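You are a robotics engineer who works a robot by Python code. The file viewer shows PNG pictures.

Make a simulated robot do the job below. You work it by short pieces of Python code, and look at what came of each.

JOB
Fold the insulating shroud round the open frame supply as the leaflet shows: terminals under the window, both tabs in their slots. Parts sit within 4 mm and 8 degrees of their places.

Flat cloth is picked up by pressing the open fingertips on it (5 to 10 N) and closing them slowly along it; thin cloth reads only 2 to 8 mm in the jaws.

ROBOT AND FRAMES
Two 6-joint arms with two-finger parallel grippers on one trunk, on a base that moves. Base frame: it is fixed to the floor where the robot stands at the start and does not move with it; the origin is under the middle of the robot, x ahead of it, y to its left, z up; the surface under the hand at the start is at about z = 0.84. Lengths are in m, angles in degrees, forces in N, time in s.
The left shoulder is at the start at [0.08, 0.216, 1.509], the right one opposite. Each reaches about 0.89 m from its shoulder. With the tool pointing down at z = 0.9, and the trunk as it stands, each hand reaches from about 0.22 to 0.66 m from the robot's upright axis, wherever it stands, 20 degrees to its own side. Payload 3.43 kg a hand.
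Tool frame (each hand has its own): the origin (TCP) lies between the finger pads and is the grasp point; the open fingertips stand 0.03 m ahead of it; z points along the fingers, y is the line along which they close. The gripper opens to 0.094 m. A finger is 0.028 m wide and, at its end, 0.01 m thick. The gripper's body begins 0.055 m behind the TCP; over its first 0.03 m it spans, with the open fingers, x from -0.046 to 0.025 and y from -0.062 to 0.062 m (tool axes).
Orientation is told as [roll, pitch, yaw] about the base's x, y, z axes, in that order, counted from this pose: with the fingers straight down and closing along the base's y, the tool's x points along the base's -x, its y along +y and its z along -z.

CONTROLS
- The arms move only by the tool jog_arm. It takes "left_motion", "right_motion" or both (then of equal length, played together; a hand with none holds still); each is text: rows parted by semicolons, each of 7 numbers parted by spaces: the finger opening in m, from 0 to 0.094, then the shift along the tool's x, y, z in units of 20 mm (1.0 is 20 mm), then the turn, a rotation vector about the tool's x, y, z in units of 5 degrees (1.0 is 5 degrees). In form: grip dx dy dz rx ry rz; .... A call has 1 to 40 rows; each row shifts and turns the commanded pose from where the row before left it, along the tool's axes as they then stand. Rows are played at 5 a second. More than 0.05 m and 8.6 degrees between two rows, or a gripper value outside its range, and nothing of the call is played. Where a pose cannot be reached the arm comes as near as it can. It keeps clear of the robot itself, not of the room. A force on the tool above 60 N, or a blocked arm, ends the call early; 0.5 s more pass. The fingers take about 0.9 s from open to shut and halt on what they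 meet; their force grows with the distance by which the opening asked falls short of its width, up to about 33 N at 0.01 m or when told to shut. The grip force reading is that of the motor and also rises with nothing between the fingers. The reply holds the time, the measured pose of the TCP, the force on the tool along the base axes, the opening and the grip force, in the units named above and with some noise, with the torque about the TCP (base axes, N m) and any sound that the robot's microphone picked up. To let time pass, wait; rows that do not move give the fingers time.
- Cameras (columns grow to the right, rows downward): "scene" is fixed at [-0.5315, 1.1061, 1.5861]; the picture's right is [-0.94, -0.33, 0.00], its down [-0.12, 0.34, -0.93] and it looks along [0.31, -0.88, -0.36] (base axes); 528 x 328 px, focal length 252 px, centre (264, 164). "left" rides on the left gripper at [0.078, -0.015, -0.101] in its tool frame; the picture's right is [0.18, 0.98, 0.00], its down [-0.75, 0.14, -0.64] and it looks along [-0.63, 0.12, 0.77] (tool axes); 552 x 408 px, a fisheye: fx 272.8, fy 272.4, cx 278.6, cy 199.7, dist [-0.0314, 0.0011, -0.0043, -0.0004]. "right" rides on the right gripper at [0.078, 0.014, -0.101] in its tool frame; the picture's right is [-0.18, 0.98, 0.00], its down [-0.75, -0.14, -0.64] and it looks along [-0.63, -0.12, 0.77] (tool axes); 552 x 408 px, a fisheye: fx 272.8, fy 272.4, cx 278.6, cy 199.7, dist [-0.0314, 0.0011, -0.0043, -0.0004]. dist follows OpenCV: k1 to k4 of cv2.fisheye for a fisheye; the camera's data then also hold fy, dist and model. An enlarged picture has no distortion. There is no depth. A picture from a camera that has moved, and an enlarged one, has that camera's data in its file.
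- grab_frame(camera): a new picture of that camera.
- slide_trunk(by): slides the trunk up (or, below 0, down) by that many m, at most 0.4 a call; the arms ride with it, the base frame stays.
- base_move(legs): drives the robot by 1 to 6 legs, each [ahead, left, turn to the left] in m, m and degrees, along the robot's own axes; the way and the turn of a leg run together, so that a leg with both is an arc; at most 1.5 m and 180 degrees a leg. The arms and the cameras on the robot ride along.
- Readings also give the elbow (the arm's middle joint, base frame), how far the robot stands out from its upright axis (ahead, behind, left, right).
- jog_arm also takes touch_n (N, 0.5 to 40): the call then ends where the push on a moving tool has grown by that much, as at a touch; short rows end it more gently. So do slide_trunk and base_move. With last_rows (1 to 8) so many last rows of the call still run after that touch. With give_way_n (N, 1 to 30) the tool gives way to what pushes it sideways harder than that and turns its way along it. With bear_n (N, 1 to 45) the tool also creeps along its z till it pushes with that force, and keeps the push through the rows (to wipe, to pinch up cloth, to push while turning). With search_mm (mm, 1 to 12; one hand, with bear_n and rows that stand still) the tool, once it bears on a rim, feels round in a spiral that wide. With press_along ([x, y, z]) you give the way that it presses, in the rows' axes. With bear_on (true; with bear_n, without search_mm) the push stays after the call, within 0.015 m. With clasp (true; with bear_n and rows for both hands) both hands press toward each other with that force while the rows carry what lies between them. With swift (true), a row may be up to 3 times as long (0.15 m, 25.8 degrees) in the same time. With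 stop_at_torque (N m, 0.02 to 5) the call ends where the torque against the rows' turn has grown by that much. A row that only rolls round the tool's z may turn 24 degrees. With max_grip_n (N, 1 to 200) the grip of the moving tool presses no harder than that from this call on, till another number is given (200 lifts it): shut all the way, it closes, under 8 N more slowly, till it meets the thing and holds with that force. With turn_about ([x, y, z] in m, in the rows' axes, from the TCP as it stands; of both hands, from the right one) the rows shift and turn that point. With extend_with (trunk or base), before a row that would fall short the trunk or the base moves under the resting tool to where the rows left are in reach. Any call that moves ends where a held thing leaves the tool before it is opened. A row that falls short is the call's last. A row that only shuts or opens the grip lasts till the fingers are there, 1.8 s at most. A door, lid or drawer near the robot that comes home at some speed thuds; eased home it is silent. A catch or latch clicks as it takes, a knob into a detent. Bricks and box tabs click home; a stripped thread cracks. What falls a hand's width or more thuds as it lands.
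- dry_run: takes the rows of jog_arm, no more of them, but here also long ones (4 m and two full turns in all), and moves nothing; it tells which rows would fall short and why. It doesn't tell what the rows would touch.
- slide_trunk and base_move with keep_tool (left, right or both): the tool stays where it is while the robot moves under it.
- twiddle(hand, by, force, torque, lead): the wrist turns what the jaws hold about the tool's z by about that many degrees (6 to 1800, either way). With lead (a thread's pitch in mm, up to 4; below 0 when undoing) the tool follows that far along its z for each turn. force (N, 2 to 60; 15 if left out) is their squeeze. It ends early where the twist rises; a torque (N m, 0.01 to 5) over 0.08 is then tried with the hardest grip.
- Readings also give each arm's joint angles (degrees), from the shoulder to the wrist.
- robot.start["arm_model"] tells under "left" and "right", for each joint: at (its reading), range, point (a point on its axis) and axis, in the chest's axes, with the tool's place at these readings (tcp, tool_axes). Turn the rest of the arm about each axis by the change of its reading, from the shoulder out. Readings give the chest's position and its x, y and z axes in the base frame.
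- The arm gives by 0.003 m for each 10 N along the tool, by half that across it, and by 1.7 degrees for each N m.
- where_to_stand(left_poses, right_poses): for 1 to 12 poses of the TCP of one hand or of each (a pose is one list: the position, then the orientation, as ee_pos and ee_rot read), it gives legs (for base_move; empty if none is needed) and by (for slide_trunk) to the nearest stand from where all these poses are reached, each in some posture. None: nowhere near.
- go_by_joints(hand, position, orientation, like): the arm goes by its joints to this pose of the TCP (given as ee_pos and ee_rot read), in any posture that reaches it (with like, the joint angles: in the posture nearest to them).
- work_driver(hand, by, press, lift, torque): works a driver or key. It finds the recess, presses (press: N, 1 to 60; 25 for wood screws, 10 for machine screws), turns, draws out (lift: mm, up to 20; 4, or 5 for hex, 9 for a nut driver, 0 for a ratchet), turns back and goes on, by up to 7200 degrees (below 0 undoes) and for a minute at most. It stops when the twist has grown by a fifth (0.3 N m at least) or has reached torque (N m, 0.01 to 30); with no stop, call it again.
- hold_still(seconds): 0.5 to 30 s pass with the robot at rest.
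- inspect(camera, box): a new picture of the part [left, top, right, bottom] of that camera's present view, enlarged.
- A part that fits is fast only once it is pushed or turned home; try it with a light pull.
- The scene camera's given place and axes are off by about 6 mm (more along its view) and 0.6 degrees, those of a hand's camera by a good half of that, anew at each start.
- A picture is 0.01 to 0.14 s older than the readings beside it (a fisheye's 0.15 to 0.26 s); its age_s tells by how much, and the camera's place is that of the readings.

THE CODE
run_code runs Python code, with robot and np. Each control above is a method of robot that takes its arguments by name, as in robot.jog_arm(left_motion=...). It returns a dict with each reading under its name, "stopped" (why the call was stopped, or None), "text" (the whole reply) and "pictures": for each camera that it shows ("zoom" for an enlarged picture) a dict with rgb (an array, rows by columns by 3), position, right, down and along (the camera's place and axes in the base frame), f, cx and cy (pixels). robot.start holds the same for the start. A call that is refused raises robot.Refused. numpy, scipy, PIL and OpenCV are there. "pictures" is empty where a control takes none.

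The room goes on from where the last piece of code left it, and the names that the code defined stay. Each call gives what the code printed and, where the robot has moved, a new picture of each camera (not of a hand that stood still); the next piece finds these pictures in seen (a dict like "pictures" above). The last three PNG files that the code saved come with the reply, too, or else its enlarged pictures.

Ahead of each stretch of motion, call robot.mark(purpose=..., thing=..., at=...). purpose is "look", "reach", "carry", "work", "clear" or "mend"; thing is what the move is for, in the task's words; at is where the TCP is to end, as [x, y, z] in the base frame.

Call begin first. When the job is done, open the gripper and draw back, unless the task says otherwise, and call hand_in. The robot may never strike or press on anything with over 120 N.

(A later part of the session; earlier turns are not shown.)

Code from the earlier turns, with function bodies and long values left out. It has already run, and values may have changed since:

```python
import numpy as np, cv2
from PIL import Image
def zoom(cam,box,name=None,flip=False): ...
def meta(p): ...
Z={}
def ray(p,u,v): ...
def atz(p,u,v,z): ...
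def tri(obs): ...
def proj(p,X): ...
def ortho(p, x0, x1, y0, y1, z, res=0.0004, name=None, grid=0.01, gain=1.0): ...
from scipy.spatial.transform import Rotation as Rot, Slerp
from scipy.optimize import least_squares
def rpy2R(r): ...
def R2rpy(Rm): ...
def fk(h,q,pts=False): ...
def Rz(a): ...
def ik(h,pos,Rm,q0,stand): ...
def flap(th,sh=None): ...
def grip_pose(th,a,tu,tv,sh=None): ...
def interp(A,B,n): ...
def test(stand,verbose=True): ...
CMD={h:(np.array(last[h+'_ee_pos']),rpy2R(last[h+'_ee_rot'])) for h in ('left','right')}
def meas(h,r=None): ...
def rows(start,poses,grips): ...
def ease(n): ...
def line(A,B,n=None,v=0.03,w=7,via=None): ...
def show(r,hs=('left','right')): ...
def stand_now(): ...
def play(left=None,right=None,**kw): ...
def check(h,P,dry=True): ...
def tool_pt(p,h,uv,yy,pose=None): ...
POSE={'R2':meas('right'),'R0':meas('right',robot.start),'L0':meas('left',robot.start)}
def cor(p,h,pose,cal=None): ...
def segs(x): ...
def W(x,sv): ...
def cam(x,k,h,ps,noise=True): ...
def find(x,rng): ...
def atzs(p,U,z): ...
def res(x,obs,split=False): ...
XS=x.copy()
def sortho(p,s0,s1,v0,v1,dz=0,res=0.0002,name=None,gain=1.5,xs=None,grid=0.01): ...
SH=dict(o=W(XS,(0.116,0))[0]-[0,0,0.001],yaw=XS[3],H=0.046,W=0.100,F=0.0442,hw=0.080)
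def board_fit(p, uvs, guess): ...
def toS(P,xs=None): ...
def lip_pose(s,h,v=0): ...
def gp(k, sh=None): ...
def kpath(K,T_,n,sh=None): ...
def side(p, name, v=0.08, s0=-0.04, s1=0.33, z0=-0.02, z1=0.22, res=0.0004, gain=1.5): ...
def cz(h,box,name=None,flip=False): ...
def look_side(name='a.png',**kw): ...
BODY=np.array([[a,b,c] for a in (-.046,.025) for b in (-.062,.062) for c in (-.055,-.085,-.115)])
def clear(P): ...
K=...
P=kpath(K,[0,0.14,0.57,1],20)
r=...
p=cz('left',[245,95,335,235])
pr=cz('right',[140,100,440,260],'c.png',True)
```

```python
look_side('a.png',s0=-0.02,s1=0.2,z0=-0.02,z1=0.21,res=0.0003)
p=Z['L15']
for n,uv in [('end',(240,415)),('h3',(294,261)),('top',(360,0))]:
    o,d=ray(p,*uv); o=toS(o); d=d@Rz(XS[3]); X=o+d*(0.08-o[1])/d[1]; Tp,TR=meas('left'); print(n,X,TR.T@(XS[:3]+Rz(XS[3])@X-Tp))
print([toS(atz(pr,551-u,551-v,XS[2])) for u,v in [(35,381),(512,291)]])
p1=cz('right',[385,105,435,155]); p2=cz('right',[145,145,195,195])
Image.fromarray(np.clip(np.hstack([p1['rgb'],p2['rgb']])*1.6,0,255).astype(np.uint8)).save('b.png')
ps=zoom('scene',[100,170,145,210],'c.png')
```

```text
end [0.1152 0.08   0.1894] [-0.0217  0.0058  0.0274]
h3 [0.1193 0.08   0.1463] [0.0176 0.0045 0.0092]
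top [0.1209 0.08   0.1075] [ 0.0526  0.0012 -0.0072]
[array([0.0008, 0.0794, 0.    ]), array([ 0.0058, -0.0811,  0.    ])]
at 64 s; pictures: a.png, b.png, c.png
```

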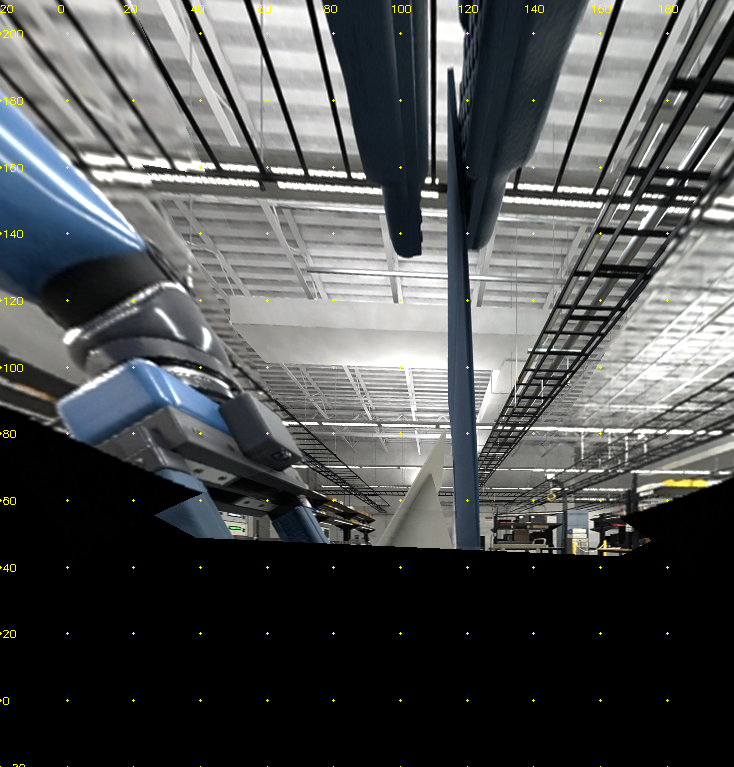

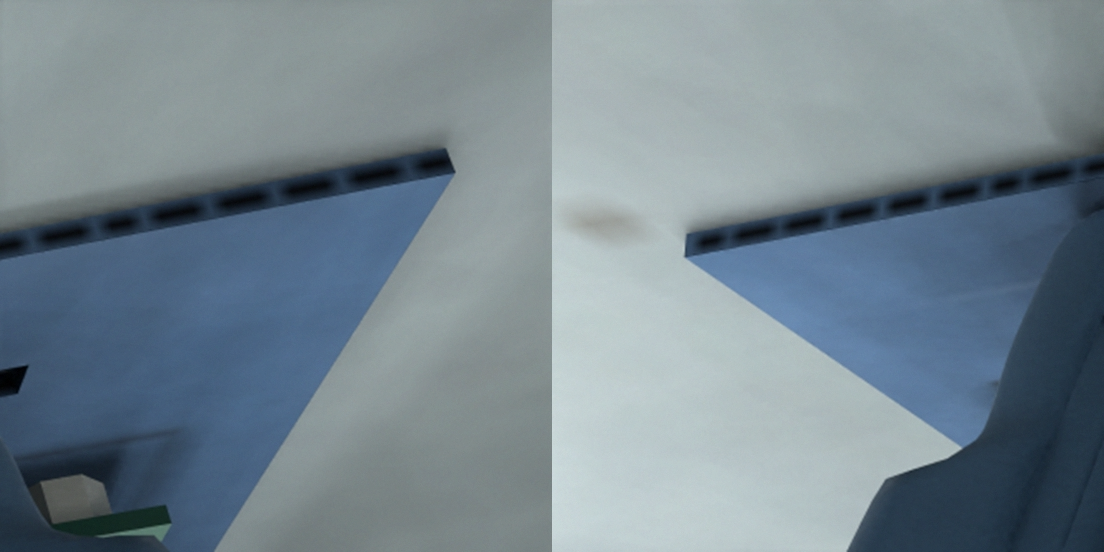

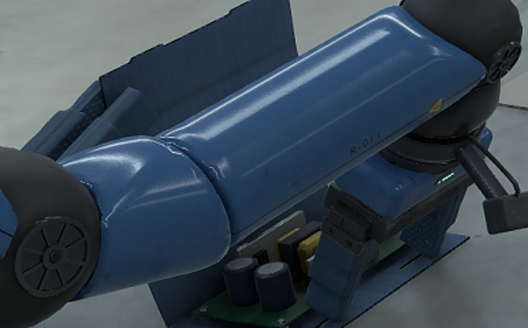

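```python
cA=toS(atz(p1,455,173,XS[2])); cB=toS(atz(p2,133,257,XS[2])); print(cA,cB,toS(atz(p2,56,222,XS[2]-0.002)))
print('speck at start',toS(atz(cor(Z['L_sheet'],'left',POSE['L0']),100,57,XS[2]-0.002)))
print('side edge',toS(atz(p1,215,551,XS[2])),toS(atz(p2,410,447,XS[2])))
pw=cz('left',[200,0,400,210],'a.png')
def chain_pts(sh,th):
    C=Rz(sh['yaw']); es,ev,ez=C.T; h2,h3,u,ev,n=flap(th,sh)
    mids=[sh['o']-0.116*es,sh['o'],h2,h3,h3+sh['F']*u]
    return np.array([[m+0.08*ev,m-0.08*ev] for m in mids])
def overlay(p,sh,th,name,gam=0.7,sc=1.5):
    im=np.clip(255*(p['rgb']/255.)**gam,0,255).astype(np.uint8); im=cv2.resize(im,None,fx=sc,fy=sc,interpolation=cv2.INTER_CUBIC)
    Q=chain_pts(sh,th)
    for a,b in [(Q[i,0],Q[i,1]) for i in range(5)]+[(Q[i,j],Q[i+1,j]) for i in range(4) for j in (0,1)]:
        X=a+np.outer(np.linspace(0,1,14),b-a); X=X[(X-p['position'])@p['along']>0.005]
        if len(X):
            for u,v in proj(p,X):
                if abs(u)<3000 and abs(v)<3000: cv2.circle(im,(int(round(u*sc)),int(round(v*sc))),1,(255,60,0),-1)
    if name: Image.fromarray(im).save(name)
    return im
def sheet_from(cA,cB):
    A_,B_=W(XS,[cA[:2],cB[:2]]); e=A_-B_; yaw=np.degrees(np.arctan2(-e[0],e[1]))
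    return dict(SH,o=(A_+B_)/2+Rz(yaw)@np.array([0.116,0,-0.001]),yaw=yaw)
S2=sheet_from(cA,cB); print(S2,SH)
overlay(pw,S2,(81,12,3),'a.png'); overlay(cz('right',[140,100,440,260]),S2,(81,12,3),'b.png');
```

```text
[0.0008 0.0798 0.    ] [ 0.0064 -0.0813  0.    ] [ 0.0033 -0.0854 -0.002 ]
speck at start [-0.0011 -0.085  -0.002 ]
side edge [0.0512 0.0813 0.    ] [ 0.045  -0.0802  0.    ]
{'o': array([0.6963, 0.1564, 0.84  ]), 'yaw': np.float64(4.198194328617593), 'H': 0.046, 'W': 0.1, 'F': 0.0442, 'hw': 0.08} {'o': array([0.6929, 0.153 , 0.84  ]), 'yaw': np.float64(2.198413212699026), 'H': 0.046, 'W': 0.1, 'F': 0.0442, 'hw': 0.08}
at 64 s; pictures: a.png, b.png
```

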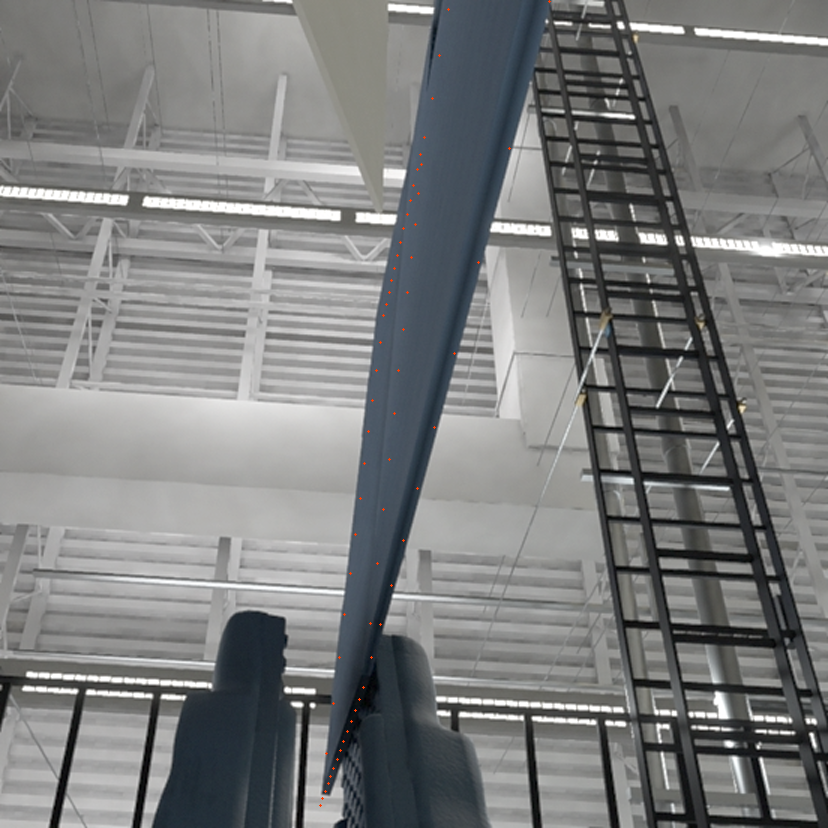

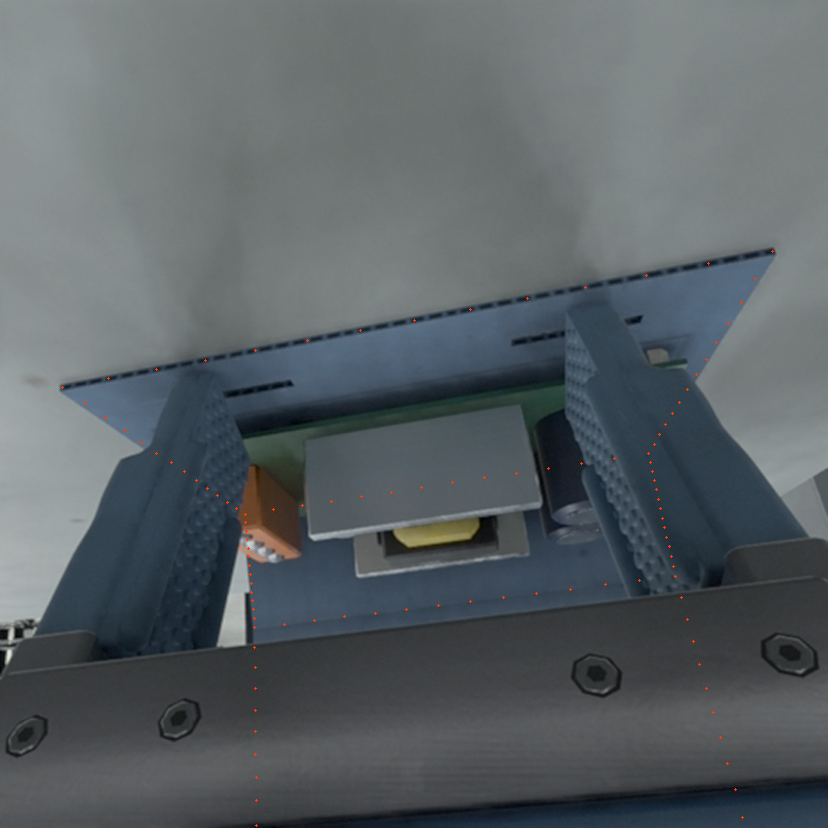

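```python
S3=dict(SH,yaw=3.6); S3['o']=W(XS,(0.0015,-0.0008))[0]+Rz(3.6)@np.array([0.116,0,-0.001])
T=gp((91,12,3,25,0.0268,0.0675,0.005),S3); Tm=gp((85.5,12,3,25,0.0262,0.067,0.005),S3)
print(gp((80,12,3,25,0.0256,0.0685,0.005),S3)[0]-CMD['left'][0])
P=line(CMD['left'],T,n=5,via=[2*Tm[0]-(CMD['left'][0]+T[0])/2]); clear(P)
if check('left',P):
    r=play(left=P,gl=0.014)
    r=play(left=[T],gl=0.0,max_grip_n=200); show(r,['right'])
p=cz('left',[245,95,335,235]); Image.fromarray(np.clip(255*(p['rgb']/255.)**0.6,0,255).astype(np.uint8)).save('a.png'); Z['L16']=p; POSE['L16']=meas('left')
zoom('scene',[85,165,150,215],'b.png'); pr=cz('right',[140,100,440,260],'c.png',True)
```

```text
[ 0.      0.0015 -0.0003]
body, camera over table [(0.08, 0.034), (0.078, 0.034), (0.075, 0.034), (0.072, 0.033), (0.071, 0.033)]
left 5 min [ -46.   -2.   80. -129.  -54.  105.] max [ -44.    1.   83. -129.  -53.  115.] end [ -46.    1.   80. -129.  -53.  105.] err 0.1 step 3.1
every row is in reach
t 65.8 stopped None
left [0.6561, 0.2469, 0.9948] [145.6, -60.5, 124.4] F [0.9, -0.6, -0.3] M [0.03, -0.01, -0.02] w 0.014 0.7 q [-46.2, 0.8, 0.0, 80.3, -129.2, -53.2, 105.1]
right_still pressing with 7
left joints allow a turn about the tool's z of [270.0, -60.0]
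left meas-cmd mm [-0.3 -0.6 -0.8] deg [-0.01 -0.15  0.  ]
right meas-cmd mm [-0.3 -0.2  0. ] deg [-0.1   0.2  -0.05]
t 66.6 stopped None
left [0.6559, 0.2471, 0.9951] [145.7, -60.3, 124.4] F [0.5, 1.5, 1.1] M [0.04, 0.0, -0.02] w 0.0008 33.2 q [-46.3, 0.8, 0.0, 80.4, -129.1, -53.2, 105.1]
left_mean force [0.41, 0.34, 0.14]
right_mean force [-0.4, 0.63, 7.27]
right_still pressing with 7
left joints allow a turn about the tool's z of [270.0, -60.0]
left meas-cmd mm [-0.5 -0.4 -0.5] deg [-0.21 -0.23  0.09]
right meas-cmd mm [-0.3 -0.1  0. ] deg [-0.1   0.2  -0.05]
t 66.6 stopped None
right [0.5801, 0.1467, 0.8754] [-0.1, -30.0, 2.5] F [-0.4, 0.6, 7.1] M [0.04, -0.01, 0.08] w 0.0797 0.1 q [1.2, 30.6, 0.0, 63.5, 30.1, -95.6, -91.4]
left_mean force [0.41, 0.34, 0.14]
right_mean force [-0.4, 0.63, 7.27]
right_still pressing with 7
left joints allow a turn about the tool's z of [270.0, -60.0]
at 67 s; pictures: scene, left, a.png, b.png, c.png
```

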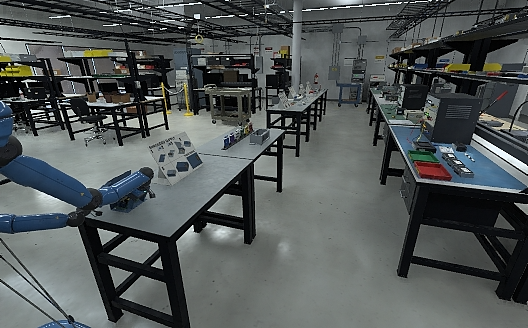

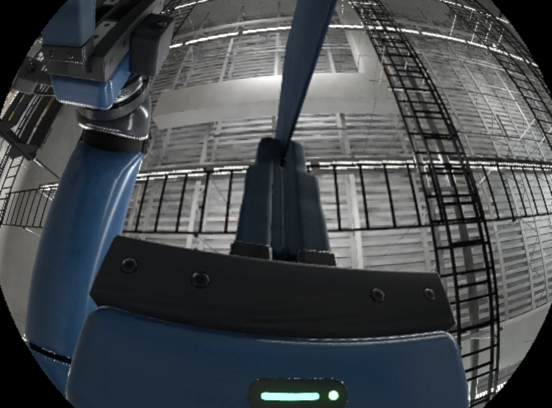

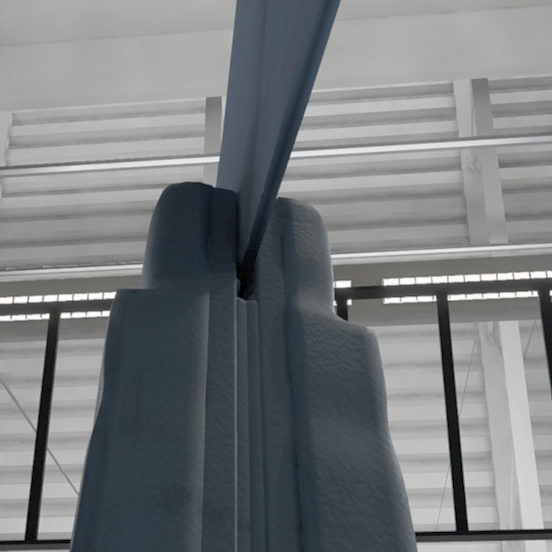

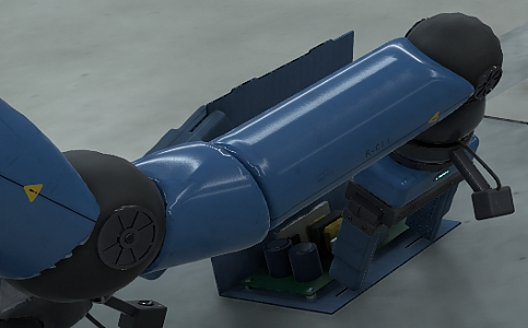

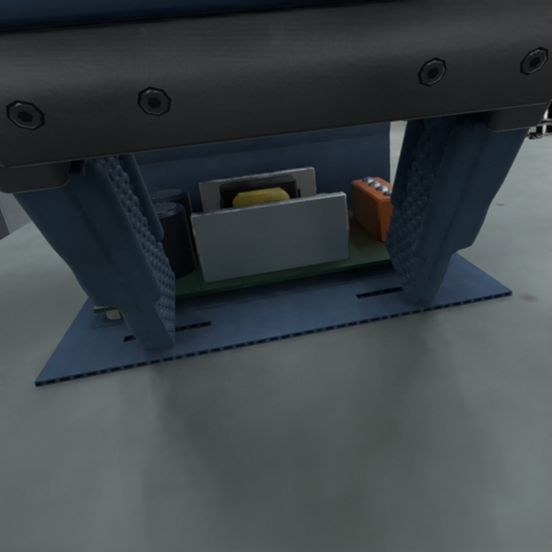

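```python
def solve_grip(pose,sh,th2):
    def f(y):
        p_,R_=gp((y[0],th2,y[1],25,y[2],y[3],0),sh); return np.r_[(p_-pose[0])*1000,np.degrees(cv2.Rodrigues(R_.T@pose[1])[0].ravel())]
    s=least_squares(f,[93,1,0.027,0.068],x_scale='jac'); return s.x
g=solve_grip(CMD['left'],S3,12); print(g); TU,TV=g[2],g[3]
kk=lambda a,b,c:(a,b,c,25,TU,TV,0)
K=[kk(g[0],12,g[1]),kk(93,34,6),kk(93,62,10),kk(93,67,40),kk(93,76,72),kk(93,83,90),kk(94,86,94)]
P=kpath(K,[0,27,59,94,135,160,168],30,S3); clear(P); check('left',P)
P=kpath(K[:2],[0,1],7,S3)
if check('left',P):
    robot.mark(purpose='work',thing='insulating shroud',at=gp(K[-1],S3)[0].tolist())
    r=play(left=P,gl=0.0,touch_n=10); show(r,['right'])
zoom('scene',[85,165,150,215],'b.png'); pr=cz('right',[140,100,440,260],'c.png',True); look_side('a.png',s0=-0.04,s1=0.18,z0=-0.02,z1=0.2,res=0.0003);pr=cz('right',[140,100,440,260],'c.png',True)
```

```text
[92.9817  1.0183  0.0263  0.0675]
body, camera over table [(0.067, 0.033), (0.063, 0.033), (0.058, 0.033), (0.053, 0.033), (0.048, 0.034), (0.043, 0.035), (0.037, 0.036), (0.03, 0.037), (0.023, 0.039), (0.018, 0.041), (0.015, 0.043), (0.015, 0.048), (0.018, 0.057), (0.022, 0.069), (0.017, 0.084), (0.013, 0.097), (0.01, 0.109), (0.008, 0.119), (0.007, 0.128), (0.006, 0.137), (0.006, 0.144), (0.007, 0.15), (0.008, 0.155), (0.01, 0.158), (0.012, 0.161), (0.014, 0.162), (0.016, 0.163), (0.018, 0.162), (0.018, 0.16), (0.011, 0.158)]
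left 30 min [ -55.    1.   74. -130.  -62. -104.] max [-46.  13.  86. -59. -27. 105.] end [ -55.   13.   74.  -63.  -62. -104.] err 0.2 step 17.6
every row is in reach
left 7 min [ -47.    1.   80. -130.  -53.   81.] max [ -46.    1.   80. -129.  -42.  105.] end [ -47.    1.   80. -130.  -42.   81.] err 0.2 step 4.2
every row is in reach
t 68.9 stopped None
left [0.6147, 0.2452, 0.9774] [114.7, -41.7, 148.8] F [-2.0, 1.2, 3.7] M [0.01, 0.04, 0.09] w 0.0008 32.5 q [-46.9, 1.6, 0.0, 79.7, -129.5, -42.3, 80.9]
right_still pressing with 7
left joints allow a turn about the tool's z of [250.0, -90.0]
left meas-cmd mm [-1.9  0.2  1.6] deg [-0.11  0.28 -0.23]
right meas-cmd mm [-0.3 -0.1  0. ] deg [-0.09 -0.   -0.25]
t 68.9 stopped None
right [0.5801, 0.1467, 0.8754] [-0.1, -30.2, 2.3] F [0.1, -0.6, 6.5] M [0.04, -0.06, 0.04] w 0.0797 0.1 q [1.2, 30.7, 0.0, 63.4, 30.2, -95.6, -91.4]
right_still pressing with 7
left joints allow a turn about the tool's z of [250.0, -90.0]
at 69 s; pictures: scene, left, b.png, a.png, c.png
```

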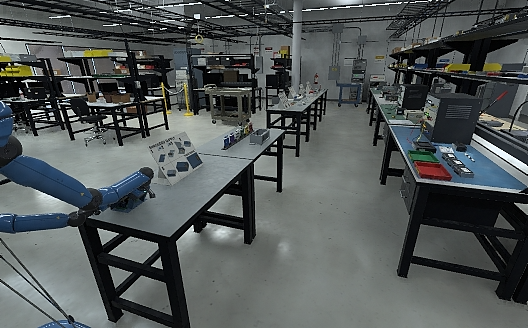

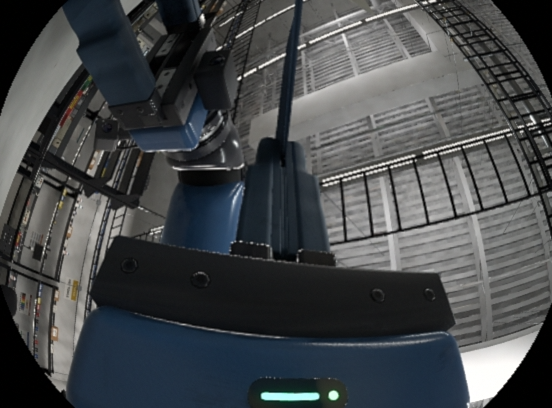

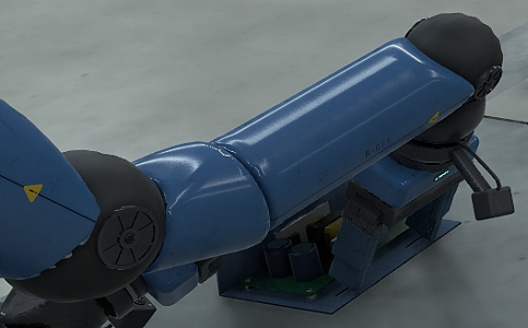

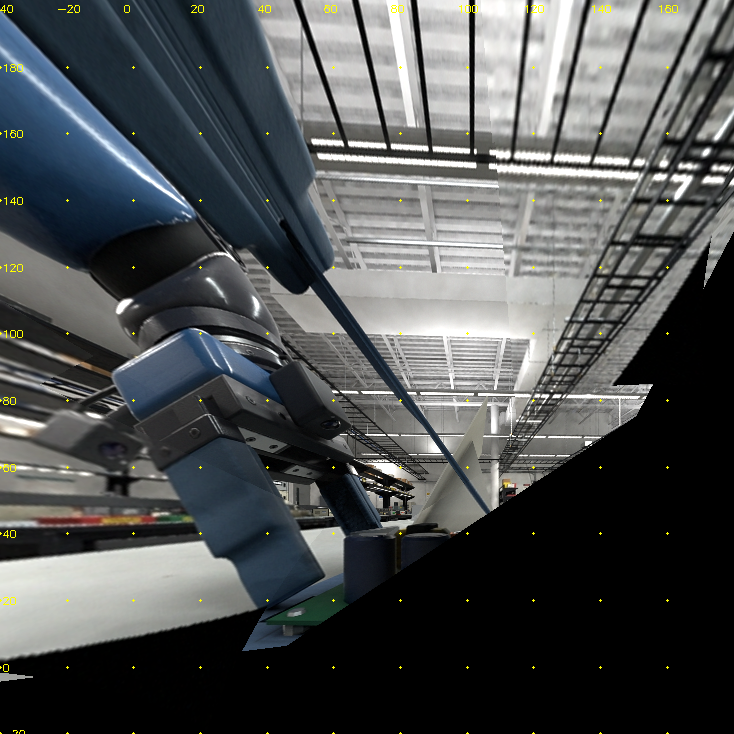

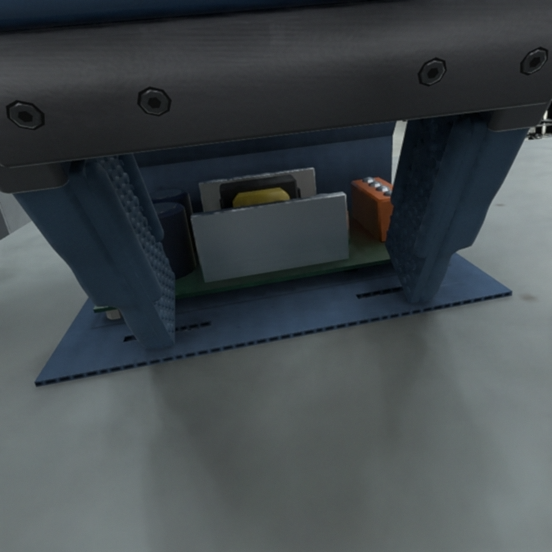

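```python
ps=zoom('scene',[105,190,135,210])
Q=chain_pts(S3,(93,34,6)); print(proj(ps,Q[0,0]),proj(ps,Q[1,0]),[ (a,proj(ps,chain_pts(S3,(a,34,6))[2,0])-proj(ps,Q[1,0])) for a in (85,90,95,100)])
Image.fromarray(np.clip(255*(ps['rgb']/255.)**0.6,0,255).astype(np.uint8)).save('a.png')
p=cz('right',[205,190,275,260]); Image.fromarray(np.clip(255*(p['rgb']/255.)**0.5,0,255).astype(np.uint8)).save('b.png')
print([(a,proj(p,chain_pts(S2,(a,34,6))[2,1]),proj(p,chain_pts(S3,(a,34,6))[2,1])) for a in (85,90,95,100)])
r=robot.hold_still(seconds=1.0); last=r; show(r)
pw=cz('left',[20,0,530,30],'c.png'); print(meta(pw))
```

```text
[[387.0016 344.3668]] [[114.3929 295.6994]] [(85, array([[ -38.5498, -116.3023]])), (90, array([[ -29.3558, -115.1641]])), (95, array([[ -19.9222, -113.1366]])), (100, array([[ -10.3228, -110.2342]]))]
[(85, array([[180.4968, 581.6253]]), array([[161.6851, 580.5018]])), (90, array([[167.95 , 579.928]]), array([[149.0499, 578.7276]])), (95, array([[154.9392, 575.119 ]]), array([[135.952 , 573.8065]])), (100, array([[141.5665, 567.0995]]), array([[122.4944, 565.6374]]))]
t 70.0 stopped None
left [0.6145, 0.2452, 0.9773] [114.7, -41.7, 148.8] F [-1.3, 0.3, 3.8] M [-0.05, 0.02, 0.02] w 0.0008 32.9 q [-46.9, 1.6, 0.0, 79.7, -129.5, -42.2, 80.9]
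right [0.5801, 0.1467, 0.8754] [-0.1, -30.2, 2.3] F [-0.1, -0.4, 6.9] M [0.03, -0.01, 0.01] w 0.0797 0.2 q [1.2, 30.6, 0.0, 63.5, 30.2, -95.6, -91.3]
left_mean force [-1.63, 0.88, 3.0]
right_mean force [-0.18, -0.34, 6.7]
right_still pressing with 7
{'position': array([0.6755, 0.3012, 0.8874]), 'right': array([ 0.8367, -0.0321,  0.5469]), 'down': array([-0.2282,  0.8871,  0.4012]), 'along': array([-0.498 , -0.4605,  0.7349]), 'f': 128.7, 'cx': 275.8, 'cy': 275.8, 'age_s': 0.224}
at 70 s; pictures: scene, a.png, b.png, c.png
```

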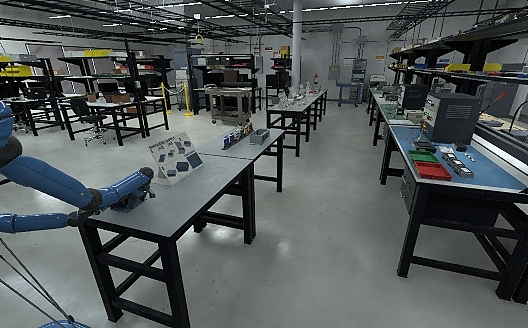

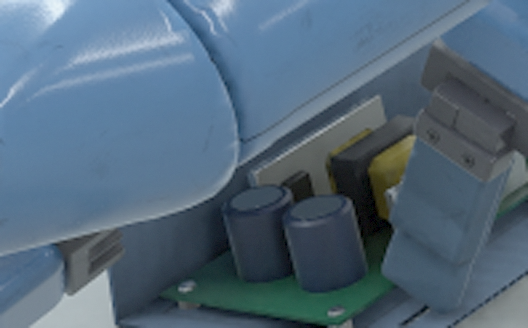

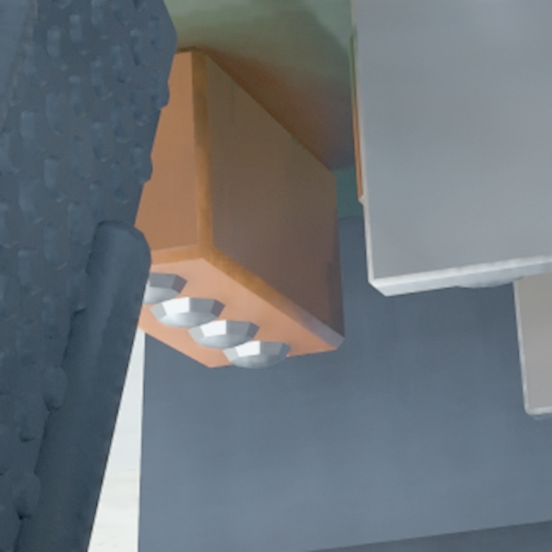

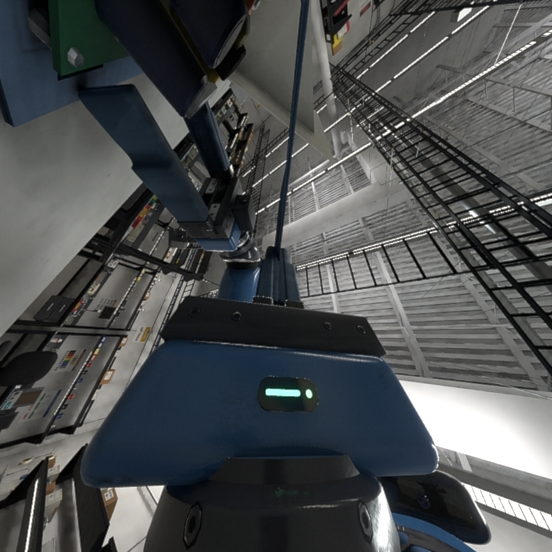

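```python
CMD['right']=meas('right')
VIEW=(CMD['right'][0]+[-0.058,-0.002,0.026],CMD['right'][1])
PR=line(CMD['right'],VIEW,n=5,via=[CMD['right'][0]+[0,0,0.024]])
K=[kk(93,34,6),kk(93,62,10)]
PLf=kpath(K,[0,1],8,S3); PLf=[CMD['left']]*3+PLf; clear(PLf)
if check('right',PR) and check('left',PLf):
    r=play(left=PLf+[PLf[-1]]*2,right=PR,gl=0.0)
zoom('scene',[85,165,150,215],'b.png'); look_side('a.png',s0=-0.06,s1=0.16,z0=-0.02,z1=0.14,res=0.0003);pr=cz('right',[170,100,420,260],'c.png',True)
```

```text
body, camera over table [(0.042, 0.035), (0.042, 0.035), (0.042, 0.035), (0.039, 0.035), (0.036, 0.036), (0.031, 0.037), (0.027, 0.039), (0.023, 0.04), (0.019, 0.042), (0.016, 0.043), (0.014, 0.044)]
right 5 min [   1.   30.   64.   30. -102.  -95.] max [  7.  32.  67.  31. -96. -91.] end [   7.   32.   66.   30. -102.  -95.] err 0.2 step 2.4
every row is in reach
left 11 min [ -48.    1.   77. -130.  -42.   44.] max [ -47.    3.   80. -119.  -32.   81.] end [ -48.    3.   77. -119.  -32.   44.] err 0.2 step 5.7
every row is in reach
t 73.4 stopped None
left [0.5818, 0.241, 0.9305] [96.6, -13.7, 157.6] F [-0.4, 0.0, 0.3] M [0.02, 0.09, 0.09] w 0.0008 32.5 q [-47.7, 2.9, 0.0, 77.4, -119.7, -31.7, 44.3]
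right [0.5221, 0.1461, 0.8994] [0.1, -30.0, 2.4] F [0.0, -0.5, -0.5] M [0.01, 0.0, -0.01] w 0.0797 0.0 q [7.3, 31.5, 0.0, 66.4, 30.2, -102.0, -94.7]
left_mean force [-0.71, 0.5, 0.33]
right_mean force [-0.15, 0.03, -0.07]
left joints allow a turn about the tool's z of [210.0, -130.0]
right joints allow a turn about the tool's z of [260.0, -70.0]
left meas-cmd mm [-0.6 -1.9 -1.2] deg [-0.07  0.18 -0.2 ]
right meas-cmd mm [ 0.   1.4 -2. ] deg [0.16 0.21 0.2 ]
at 73 s; pictures: scene, right, left, b.png, a.png, c.png
```

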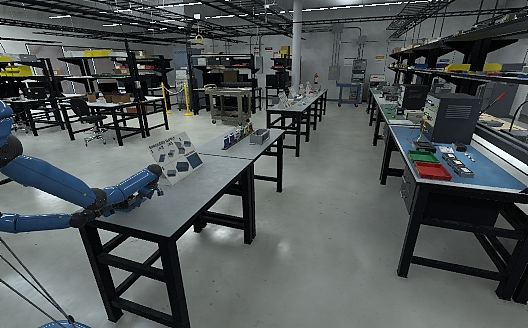

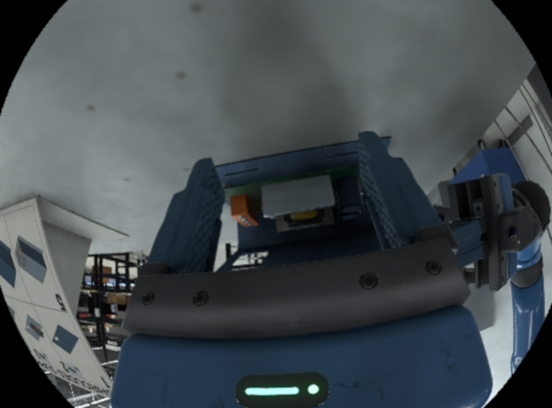

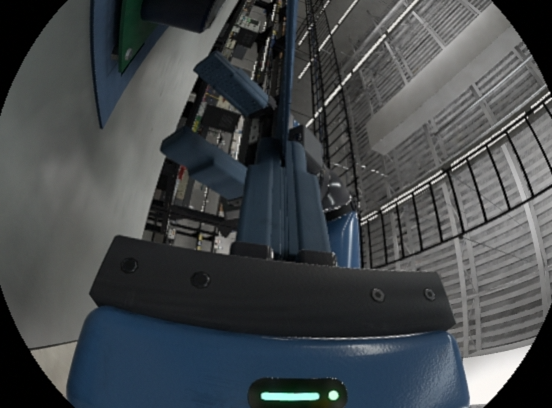

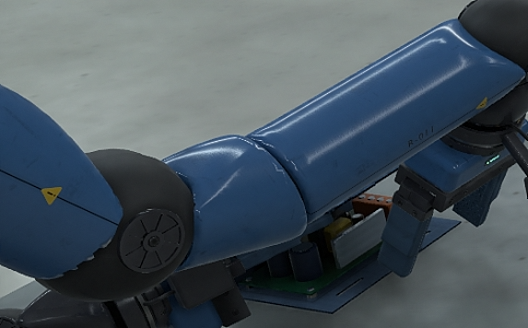

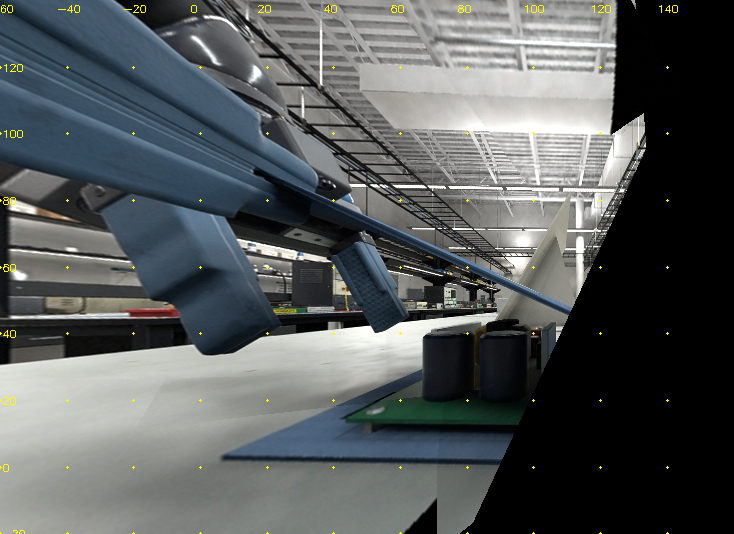

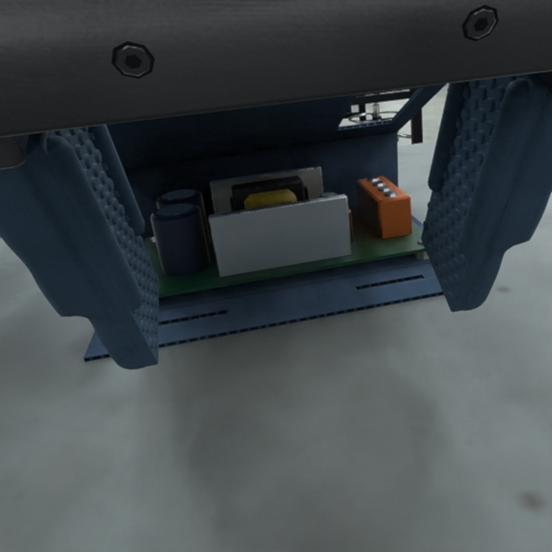

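```python
K=[kk(93,62,10),kk(93,65,40),kk(93,72,68),kk(93,80,87)]
P=kpath(K,[0,38,70,95],19,S3); clear(P)
if check('left',P):
    r=play(left=P+[P[-1]]*2,gl=0.0,touch_n=8)
zoom('scene',[85,165,150,215],'b.png'); look_side('a.png',s0=-0.06,s1=0.16,z0=-0.02,z1=0.12,res=0.0003);pr=cz('right',[170,100,420,260],'b.png',True)
```

```text
body, camera over table [(0.016, 0.049), (0.018, 0.054), (0.021, 0.06), (0.024, 0.067), (0.024, 0.075), (0.021, 0.084), (0.018, 0.093), (0.015, 0.103), (0.013, 0.113), (0.011, 0.123), (0.01, 0.133), (0.009, 0.142), (0.01, 0.149), (0.01, 0.154), (0.012, 0.158), (0.013, 0.161), (0.014, 0.163), (0.015, 0.164), (0.017, 0.164)]
left 19 min [ -54.    2.   77. -120.  -57.  -96.] max [-48.  10.  87. -59. -27.  44.] end [-54.  10.  80. -60. -57. -96.] err 0.2 step 11.4
every row is in reach
t 77.8 stopped None
left [0.5844, 0.2434, 0.8856] [22.9, 62.8, 114.2] F [-0.8, 0.1, 0.5] M [-0.04, 0.08, -0.03] w 0.0008 33.7 q [-53.5, 9.7, 0.0, 80.6, -59.7, -56.8, -96.7]
left_mean force [-0.36, 0.01, -0.23]
right_mean force [-0.12, 0.13, 0.15]
left joints allow a turn about the tool's z of [70.0, -270.0]
left meas-cmd mm [-0.1  0.4  0.9] deg [ 0.31  0.27 -0.05]
right meas-cmd mm [ 0.2  1.4 -2.1] deg [0.25 0.21 0.25]
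at 78 s; pictures: scene, left, c.png, a.png, b.png
```

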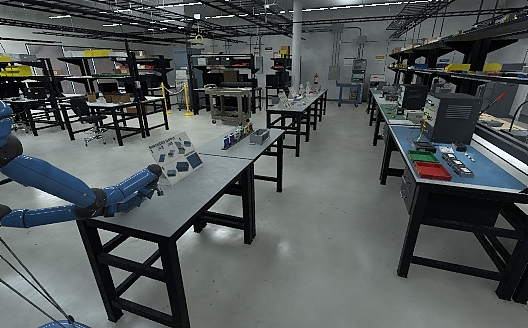

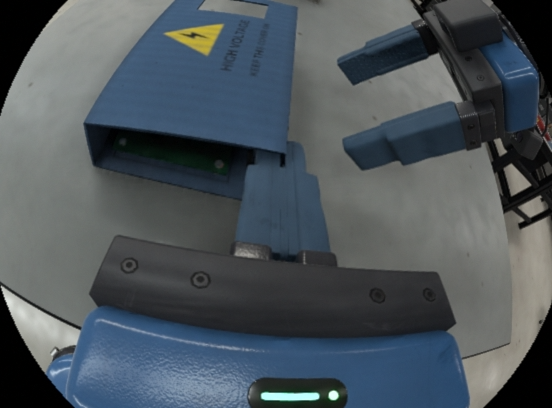

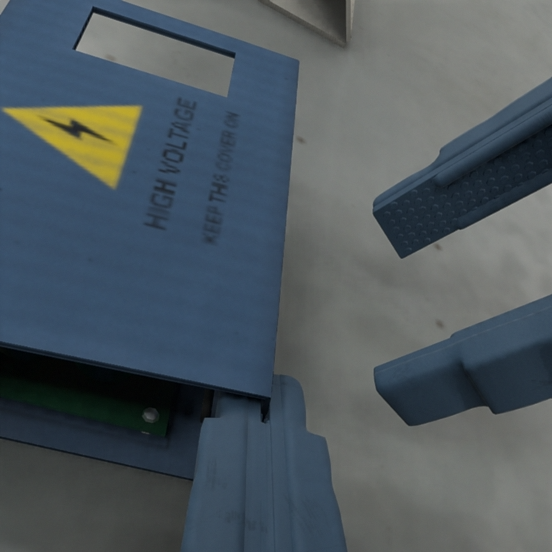

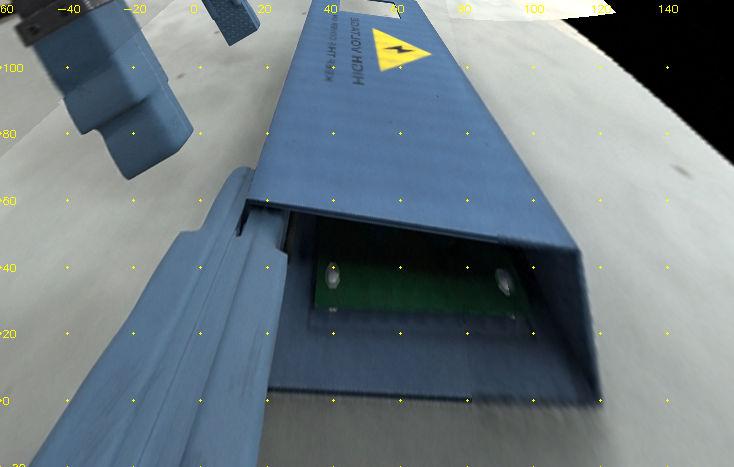

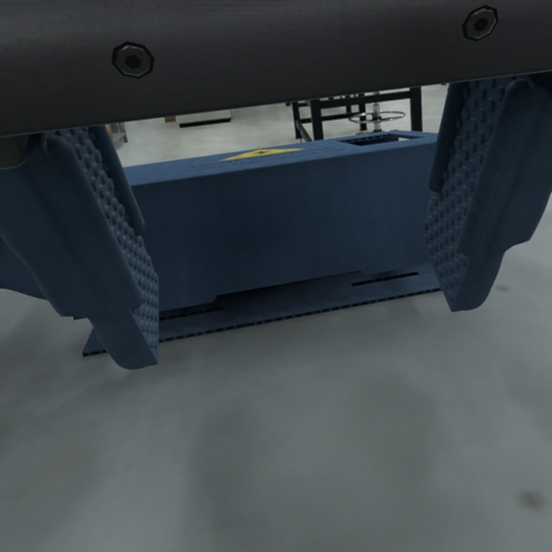

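```python
def gam(p,g=0.55,flip=False):
    im=np.clip(255*(p['rgb']/255.)**g,0,255).astype(np.uint8); return im[::-1,::-1] if flip else im
l1=cz('left',[65,110,135,180]); l2=cz('left',[230,135,300,205]); l3=cz('left',[150,0,310,30])
Image.fromarray(np.hstack([gam(l1),gam(l2)])).save('a.png')
r1=cz('right',[305,125,395,195]); r2=cz('right',[205,145,285,215])
Image.fromarray(np.hstack([gam(r1,.5,True),gam(r2,.5,True)])).save('b.png')
Image.fromarray(gam(l3)).save('c.png')
```

```text
at 78 s; pictures: a.png, b.png, c.png
```

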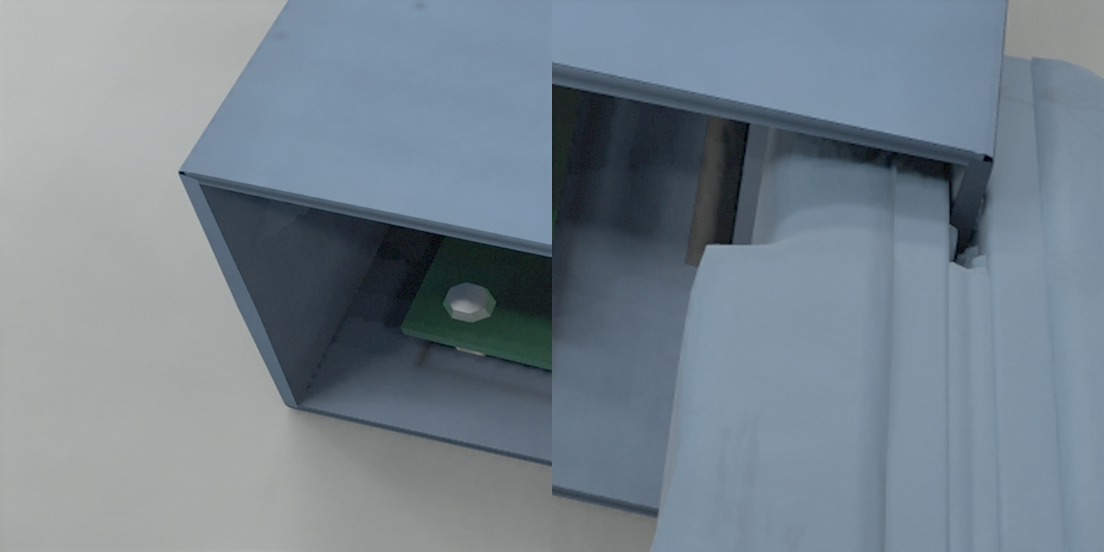

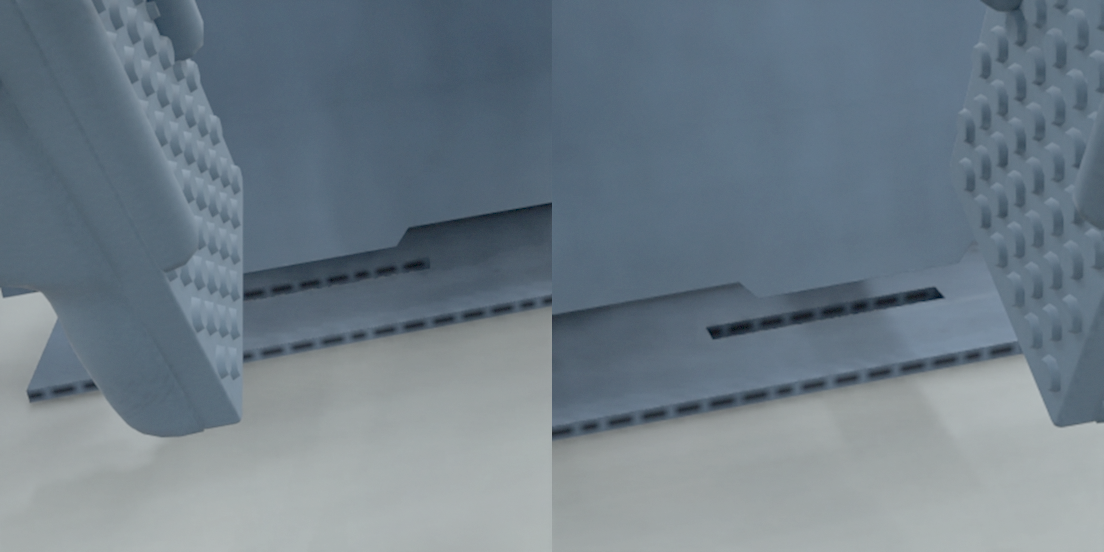

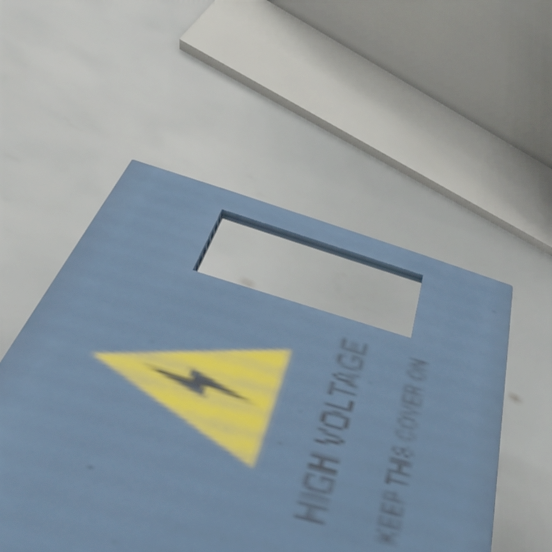

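```python
HS=[0.116,0.162,0.262]
def spt(y,s,v,n):
    # y: hinge-1 position, base rpy, three fold angles; s,v on the flat sheet; n: +1 inner face, -1 outer face
    p=np.zeros(2); a=0; s0=HS[0]
    for i in range(3):
        if s>HS[i]:
            if i>0: p=p+(HS[i]-HS[i-1])*np.array([np.cos(a),np.sin(a)])
            a+=np.radians(y[6+i]); s0=HS[i]
    p=p+(s-s0)*np.array([np.cos(a),np.sin(a)])+n*0.001*np.array([-np.sin(a),np.cos(a)])
    return y[:3]+Rot.from_euler('xyz',y[3:6],degrees=True).as_matrix()@np.array([p[0],v,p[1]])
def inbase(y,X): return Rot.from_euler('xyz',y[3:6],degrees=True).as_matrix().T@(X-y[:3])+[0.116,0,-0.001]
def shift(p,d):
    q=dict(p); D=cv2.Rodrigues(np.radians(d[3:]))[0]; q['position']=p['position']+d[:3]
    for k in ('right','down','along'): q[k]=D@p[k]
    return q
def fit_chain(pts,lines,th0,phi=None):
    def f(y):
        E=[]
        for c,p,uv,X in pts: E+=list((proj(shift(p,y[9+6*c:15+6*c]),spt(y,*X))[0]-uv)/(p['f']/900))
        for c,p,uv,X1,X2 in lines:
            a,b=proj(shift(p,y[9+6*c:15+6*c]),np.array([spt(y,*X1),spt(y,*X2)])); d=(b-a)/np.linalg.norm(b-a); w=np.array(uv)-a; E.append((d[0]*w[1]-d[1]*w[0])/(p['f']/900))
        E+=list(y[9:]/np.tile([.0015]*3+[.3]*3,2)); E+=[(y[2]-0.840)/0.004,y[3]/2,y[4]/2]
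        if phi: E.append((y[6:9].sum()-y[4]-phi)/3)
        return np.array(E)
    s=least_squares(f,np.r_[0.697,0.155,0.84,0,0,3.6,th0,np.zeros(12)],x_scale='jac',loss='soft_l1',f_scale=2); y=s.x
    print('base',y[:6],'angles',y[6:9],y[6:9].sum()); print('cams',y[9:]); print('res',s.fun.round(1)); print('sd',np.sqrt(np.diag(np.linalg.inv(s.jac.T@s.jac)))[:9])
    print('tab tip in base',inbase(y,spt(y,0.3085,0,0)))
    return y
F_=lambda u,v:(551-u,551-v)
e=1e-6
pts=[(0,l1,(293,405),(0.116,.08,0)),(0,l1,(185,171),(0.162+e,.08,-1)),(0,l1,(179,173),(0.162-e,.08,-1)),(0,l1,(419,365),(0.1045,.0703,1)),
(0,l2,(433,155),(0.262-e,.08,-1)),(0,l2,(441,162),(0.262+e,.08,-1)),(0,l2,(134,263),(0.018,.057,1)),
(0,l3,(133,159),(0.162+e,-.08,-1)),(0,l3,(512,287),(0.262-e,-.08,-1)),(0,l3,(221,209),(0.186,-.07,-1)),(0,l3,(423,275),(0.238,-.07,-1)),(0,l3,(412,338),(0.238,-.04,-1)),(0,l3,(192,269),(0.186,-.04,-1)),
(1,r1,F_(27,390),(0,.08,1)),(1,r1,F_(429,257),(.018,.027,1)),(1,r1,F_(430,268),(.014,.027,1)),(1,r1,F_(409,227),(.3062,.028,-1)),(1,r1,F_(397,246),(.3085,.030,-1)),
(1,r2,F_(154,327),(.018,-.027,1)),(1,r2,F_(161,339),(.014,-.027,1)),(1,r2,F_(385,286),(.018,-.057,1)),(1,r2,F_(392,297),(.014,-.057,1)),
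(1,r2,F_(187,282),(.3062,-.028,-1)),(1,r2,F_(205,297),(.3085,-.030,-1)),(1,r2,F_(409,260),(.3085,-.054,-1)),(1,r2,F_(421,241),(.3062,-.056,-1))]
lines=[(0,l1,(551,459),(0,.08,1),(.116,.08,1)),(0,l2,(0,487),(0,.08,1),(.116,.08,1)),(0,l2,(107,509),(0,.08,1),(.116,.08,1)),
(1,r2,F_(0,426),(0,.08,1),(0,-.08,1)),(1,r2,F_(463,342),(0,.08,1),(0,-.08,1)),(0,l2,(404,261),(.2621,.08,1),(.306,.08,1)),(0,l2,(421,236),(.2621,.08,-1),(.306,.08,-1))]
Y=fit_chain(pts,lines,[97,76,86],260)
o,d=ray(shift(l1,Y[9:15]),402,326); ob=inbase(Y,o); db=inbase(Y,o+d)-ob; print('board corner',ob+db*(0.0068-ob[2])/db[2])
```

```text
base [ 0.6983  0.1546  0.8409 -0.0768 -0.1714  3.7215] angles [97.7592 75.2984 85.8013] 258.85883960523233
cams [ 0.0007  0.0008  0.0001 -0.0977  0.0791 -0.0017 -0.0007 -0.0008 -0.0002
  0.1196 -0.0688 -0.0467]
res [-0.   1.  -0.3 -0.7 -1.   0.5  1.8 -0.6  0.3 -0.7  2.3  1.6 -2.6 -0.4
  0.6 -1.1 -1.2 -3.3  1.4  0.2  0.3  0.6 -1.4  0.7  0.8  1.9 -0.2 -0.6
 -0.5  1.  -0.2 -0.   0.4  0.3  0.5  0.2  0.8  0.5  0.3 -0.4  1.6  0.4
 -0.6 -0.5 -0.5  0.4 -1.2 -0.3  0.5 -1.1 -0.7  0.4  1.  -1.2 -0.5 -0.5
  0.1 -9.   1.   0.5  0.6  0.1 -0.3  0.3 -0.  -0.5 -0.6 -0.1  0.4 -0.2
 -0.2  0.2 -0.  -0.1 -0.3]
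sd [0.0012 0.0014 0.0012 0.2203 0.2998 0.2354 0.1719 0.1748 0.627 ]
tab tip in base [0.0015 0.     0.011 ]
board corner [0.1055 0.0691 0.0068]
at 78 s; pictures: none, as the robot has not moved
```

```python
def flap_frame(y):
    o=spt(y,0.3085,0,0); u=o-spt(y,0.2985,0,0); v=spt(y,0.3085,0.01,0)-o; u/=np.linalg.norm(u); v/=np.linalg.norm(v)
    return o,np.stack([u,v,np.cross(u,v)],1)
def set_rel(y):
    global REL
    o,Rf=flap_frame(y); REL=(Rf.T@(CMD['left'][0]-o),Rf.T@CMD['left'][1])
def hand_for(y,th):
    y=y.copy(); y[6:9]=th; o,Rf=flap_frame(y); return (o+Rf@REL[0],Rf@REL[1])
def th_for(y,th1,s,z):
    def f(a):
        w=y.copy(); w[6:9]=[th1,*a]; t=inbase(w,spt(w,0.3085,0,0)); return [(t[0]-s)*1e3,(t[2]-z)*1e3]
    return np.r_[th1,least_squares(f,y[7:9]).x]
set_rel(Y)
th=th_for(Y,Y[6],0.016,0.002); print(th)
P=[hand_for(Y,Y[6:9]+(th-Y[6:9])*t) for t in ease(7)]; clear(P)
if check('left',P):
    r=play(left=P+[P[-1]]*2,gl=0.0,touch_n=6)
def views4():
    global l1,l2,l3,r1,r2
    l1=cz('left',[60,85,150,175]); l2=cz('left',[240,130,330,220]); l3=cz('left',[140,0,330,30])
    Image.fromarray(np.hstack([gam(l1),gam(l2)])).save('a.png')
    r1=cz('right',[305,125,395,195]); r2=cz('right',[205,145,285,215])
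    Image.fromarray(np.hstack([gam(r1,.5,True),gam(r2,.5,True)])).save('b.png')
    Image.fromarray(gam(l3)).save('c.png')
views4()
```

```text
[97.7592 80.2277 99.6116]
body, camera over table [(0.017, 0.165), (0.019, 0.165), (0.021, 0.165), (0.02, 0.164), (0.015, 0.163), (0.011, 0.162), (0.01, 0.162)]
left 7 min [ -55.   10.   73.  -64.  -65. -108.] max [-54.  14.  81. -60. -57. -97.] end [ -55.   14.   73.  -64.  -65. -108.] err 0.2 step 2.7
every row is in reach
t 79.8 stopped None
left [0.5888, 0.2428, 0.8759] [-19.9, 63.3, 75.6] F [-0.1, -2.2, -0.9] M [0.11, 0.08, -0.01] w 0.0008 32.9 q [-55.2, 13.4, 0.0, 73.9, -63.6, -64.5, -109.0]
left_mean force [-0.53, -0.68, 0.03]
right_mean force [0.21, 0.11, -0.13]
left joints allow a turn about the tool's z of [60.0, -280.0]
left meas-cmd mm [ 0.5 -0.5 -0.2] deg [ 0.27 -0.04 -0.06]
right meas-cmd mm [ 0.1  1.3 -2.2] deg [0.25 0.21 0.25]
at 80 s; pictures: scene, left, a.png, b.png, c.png
```

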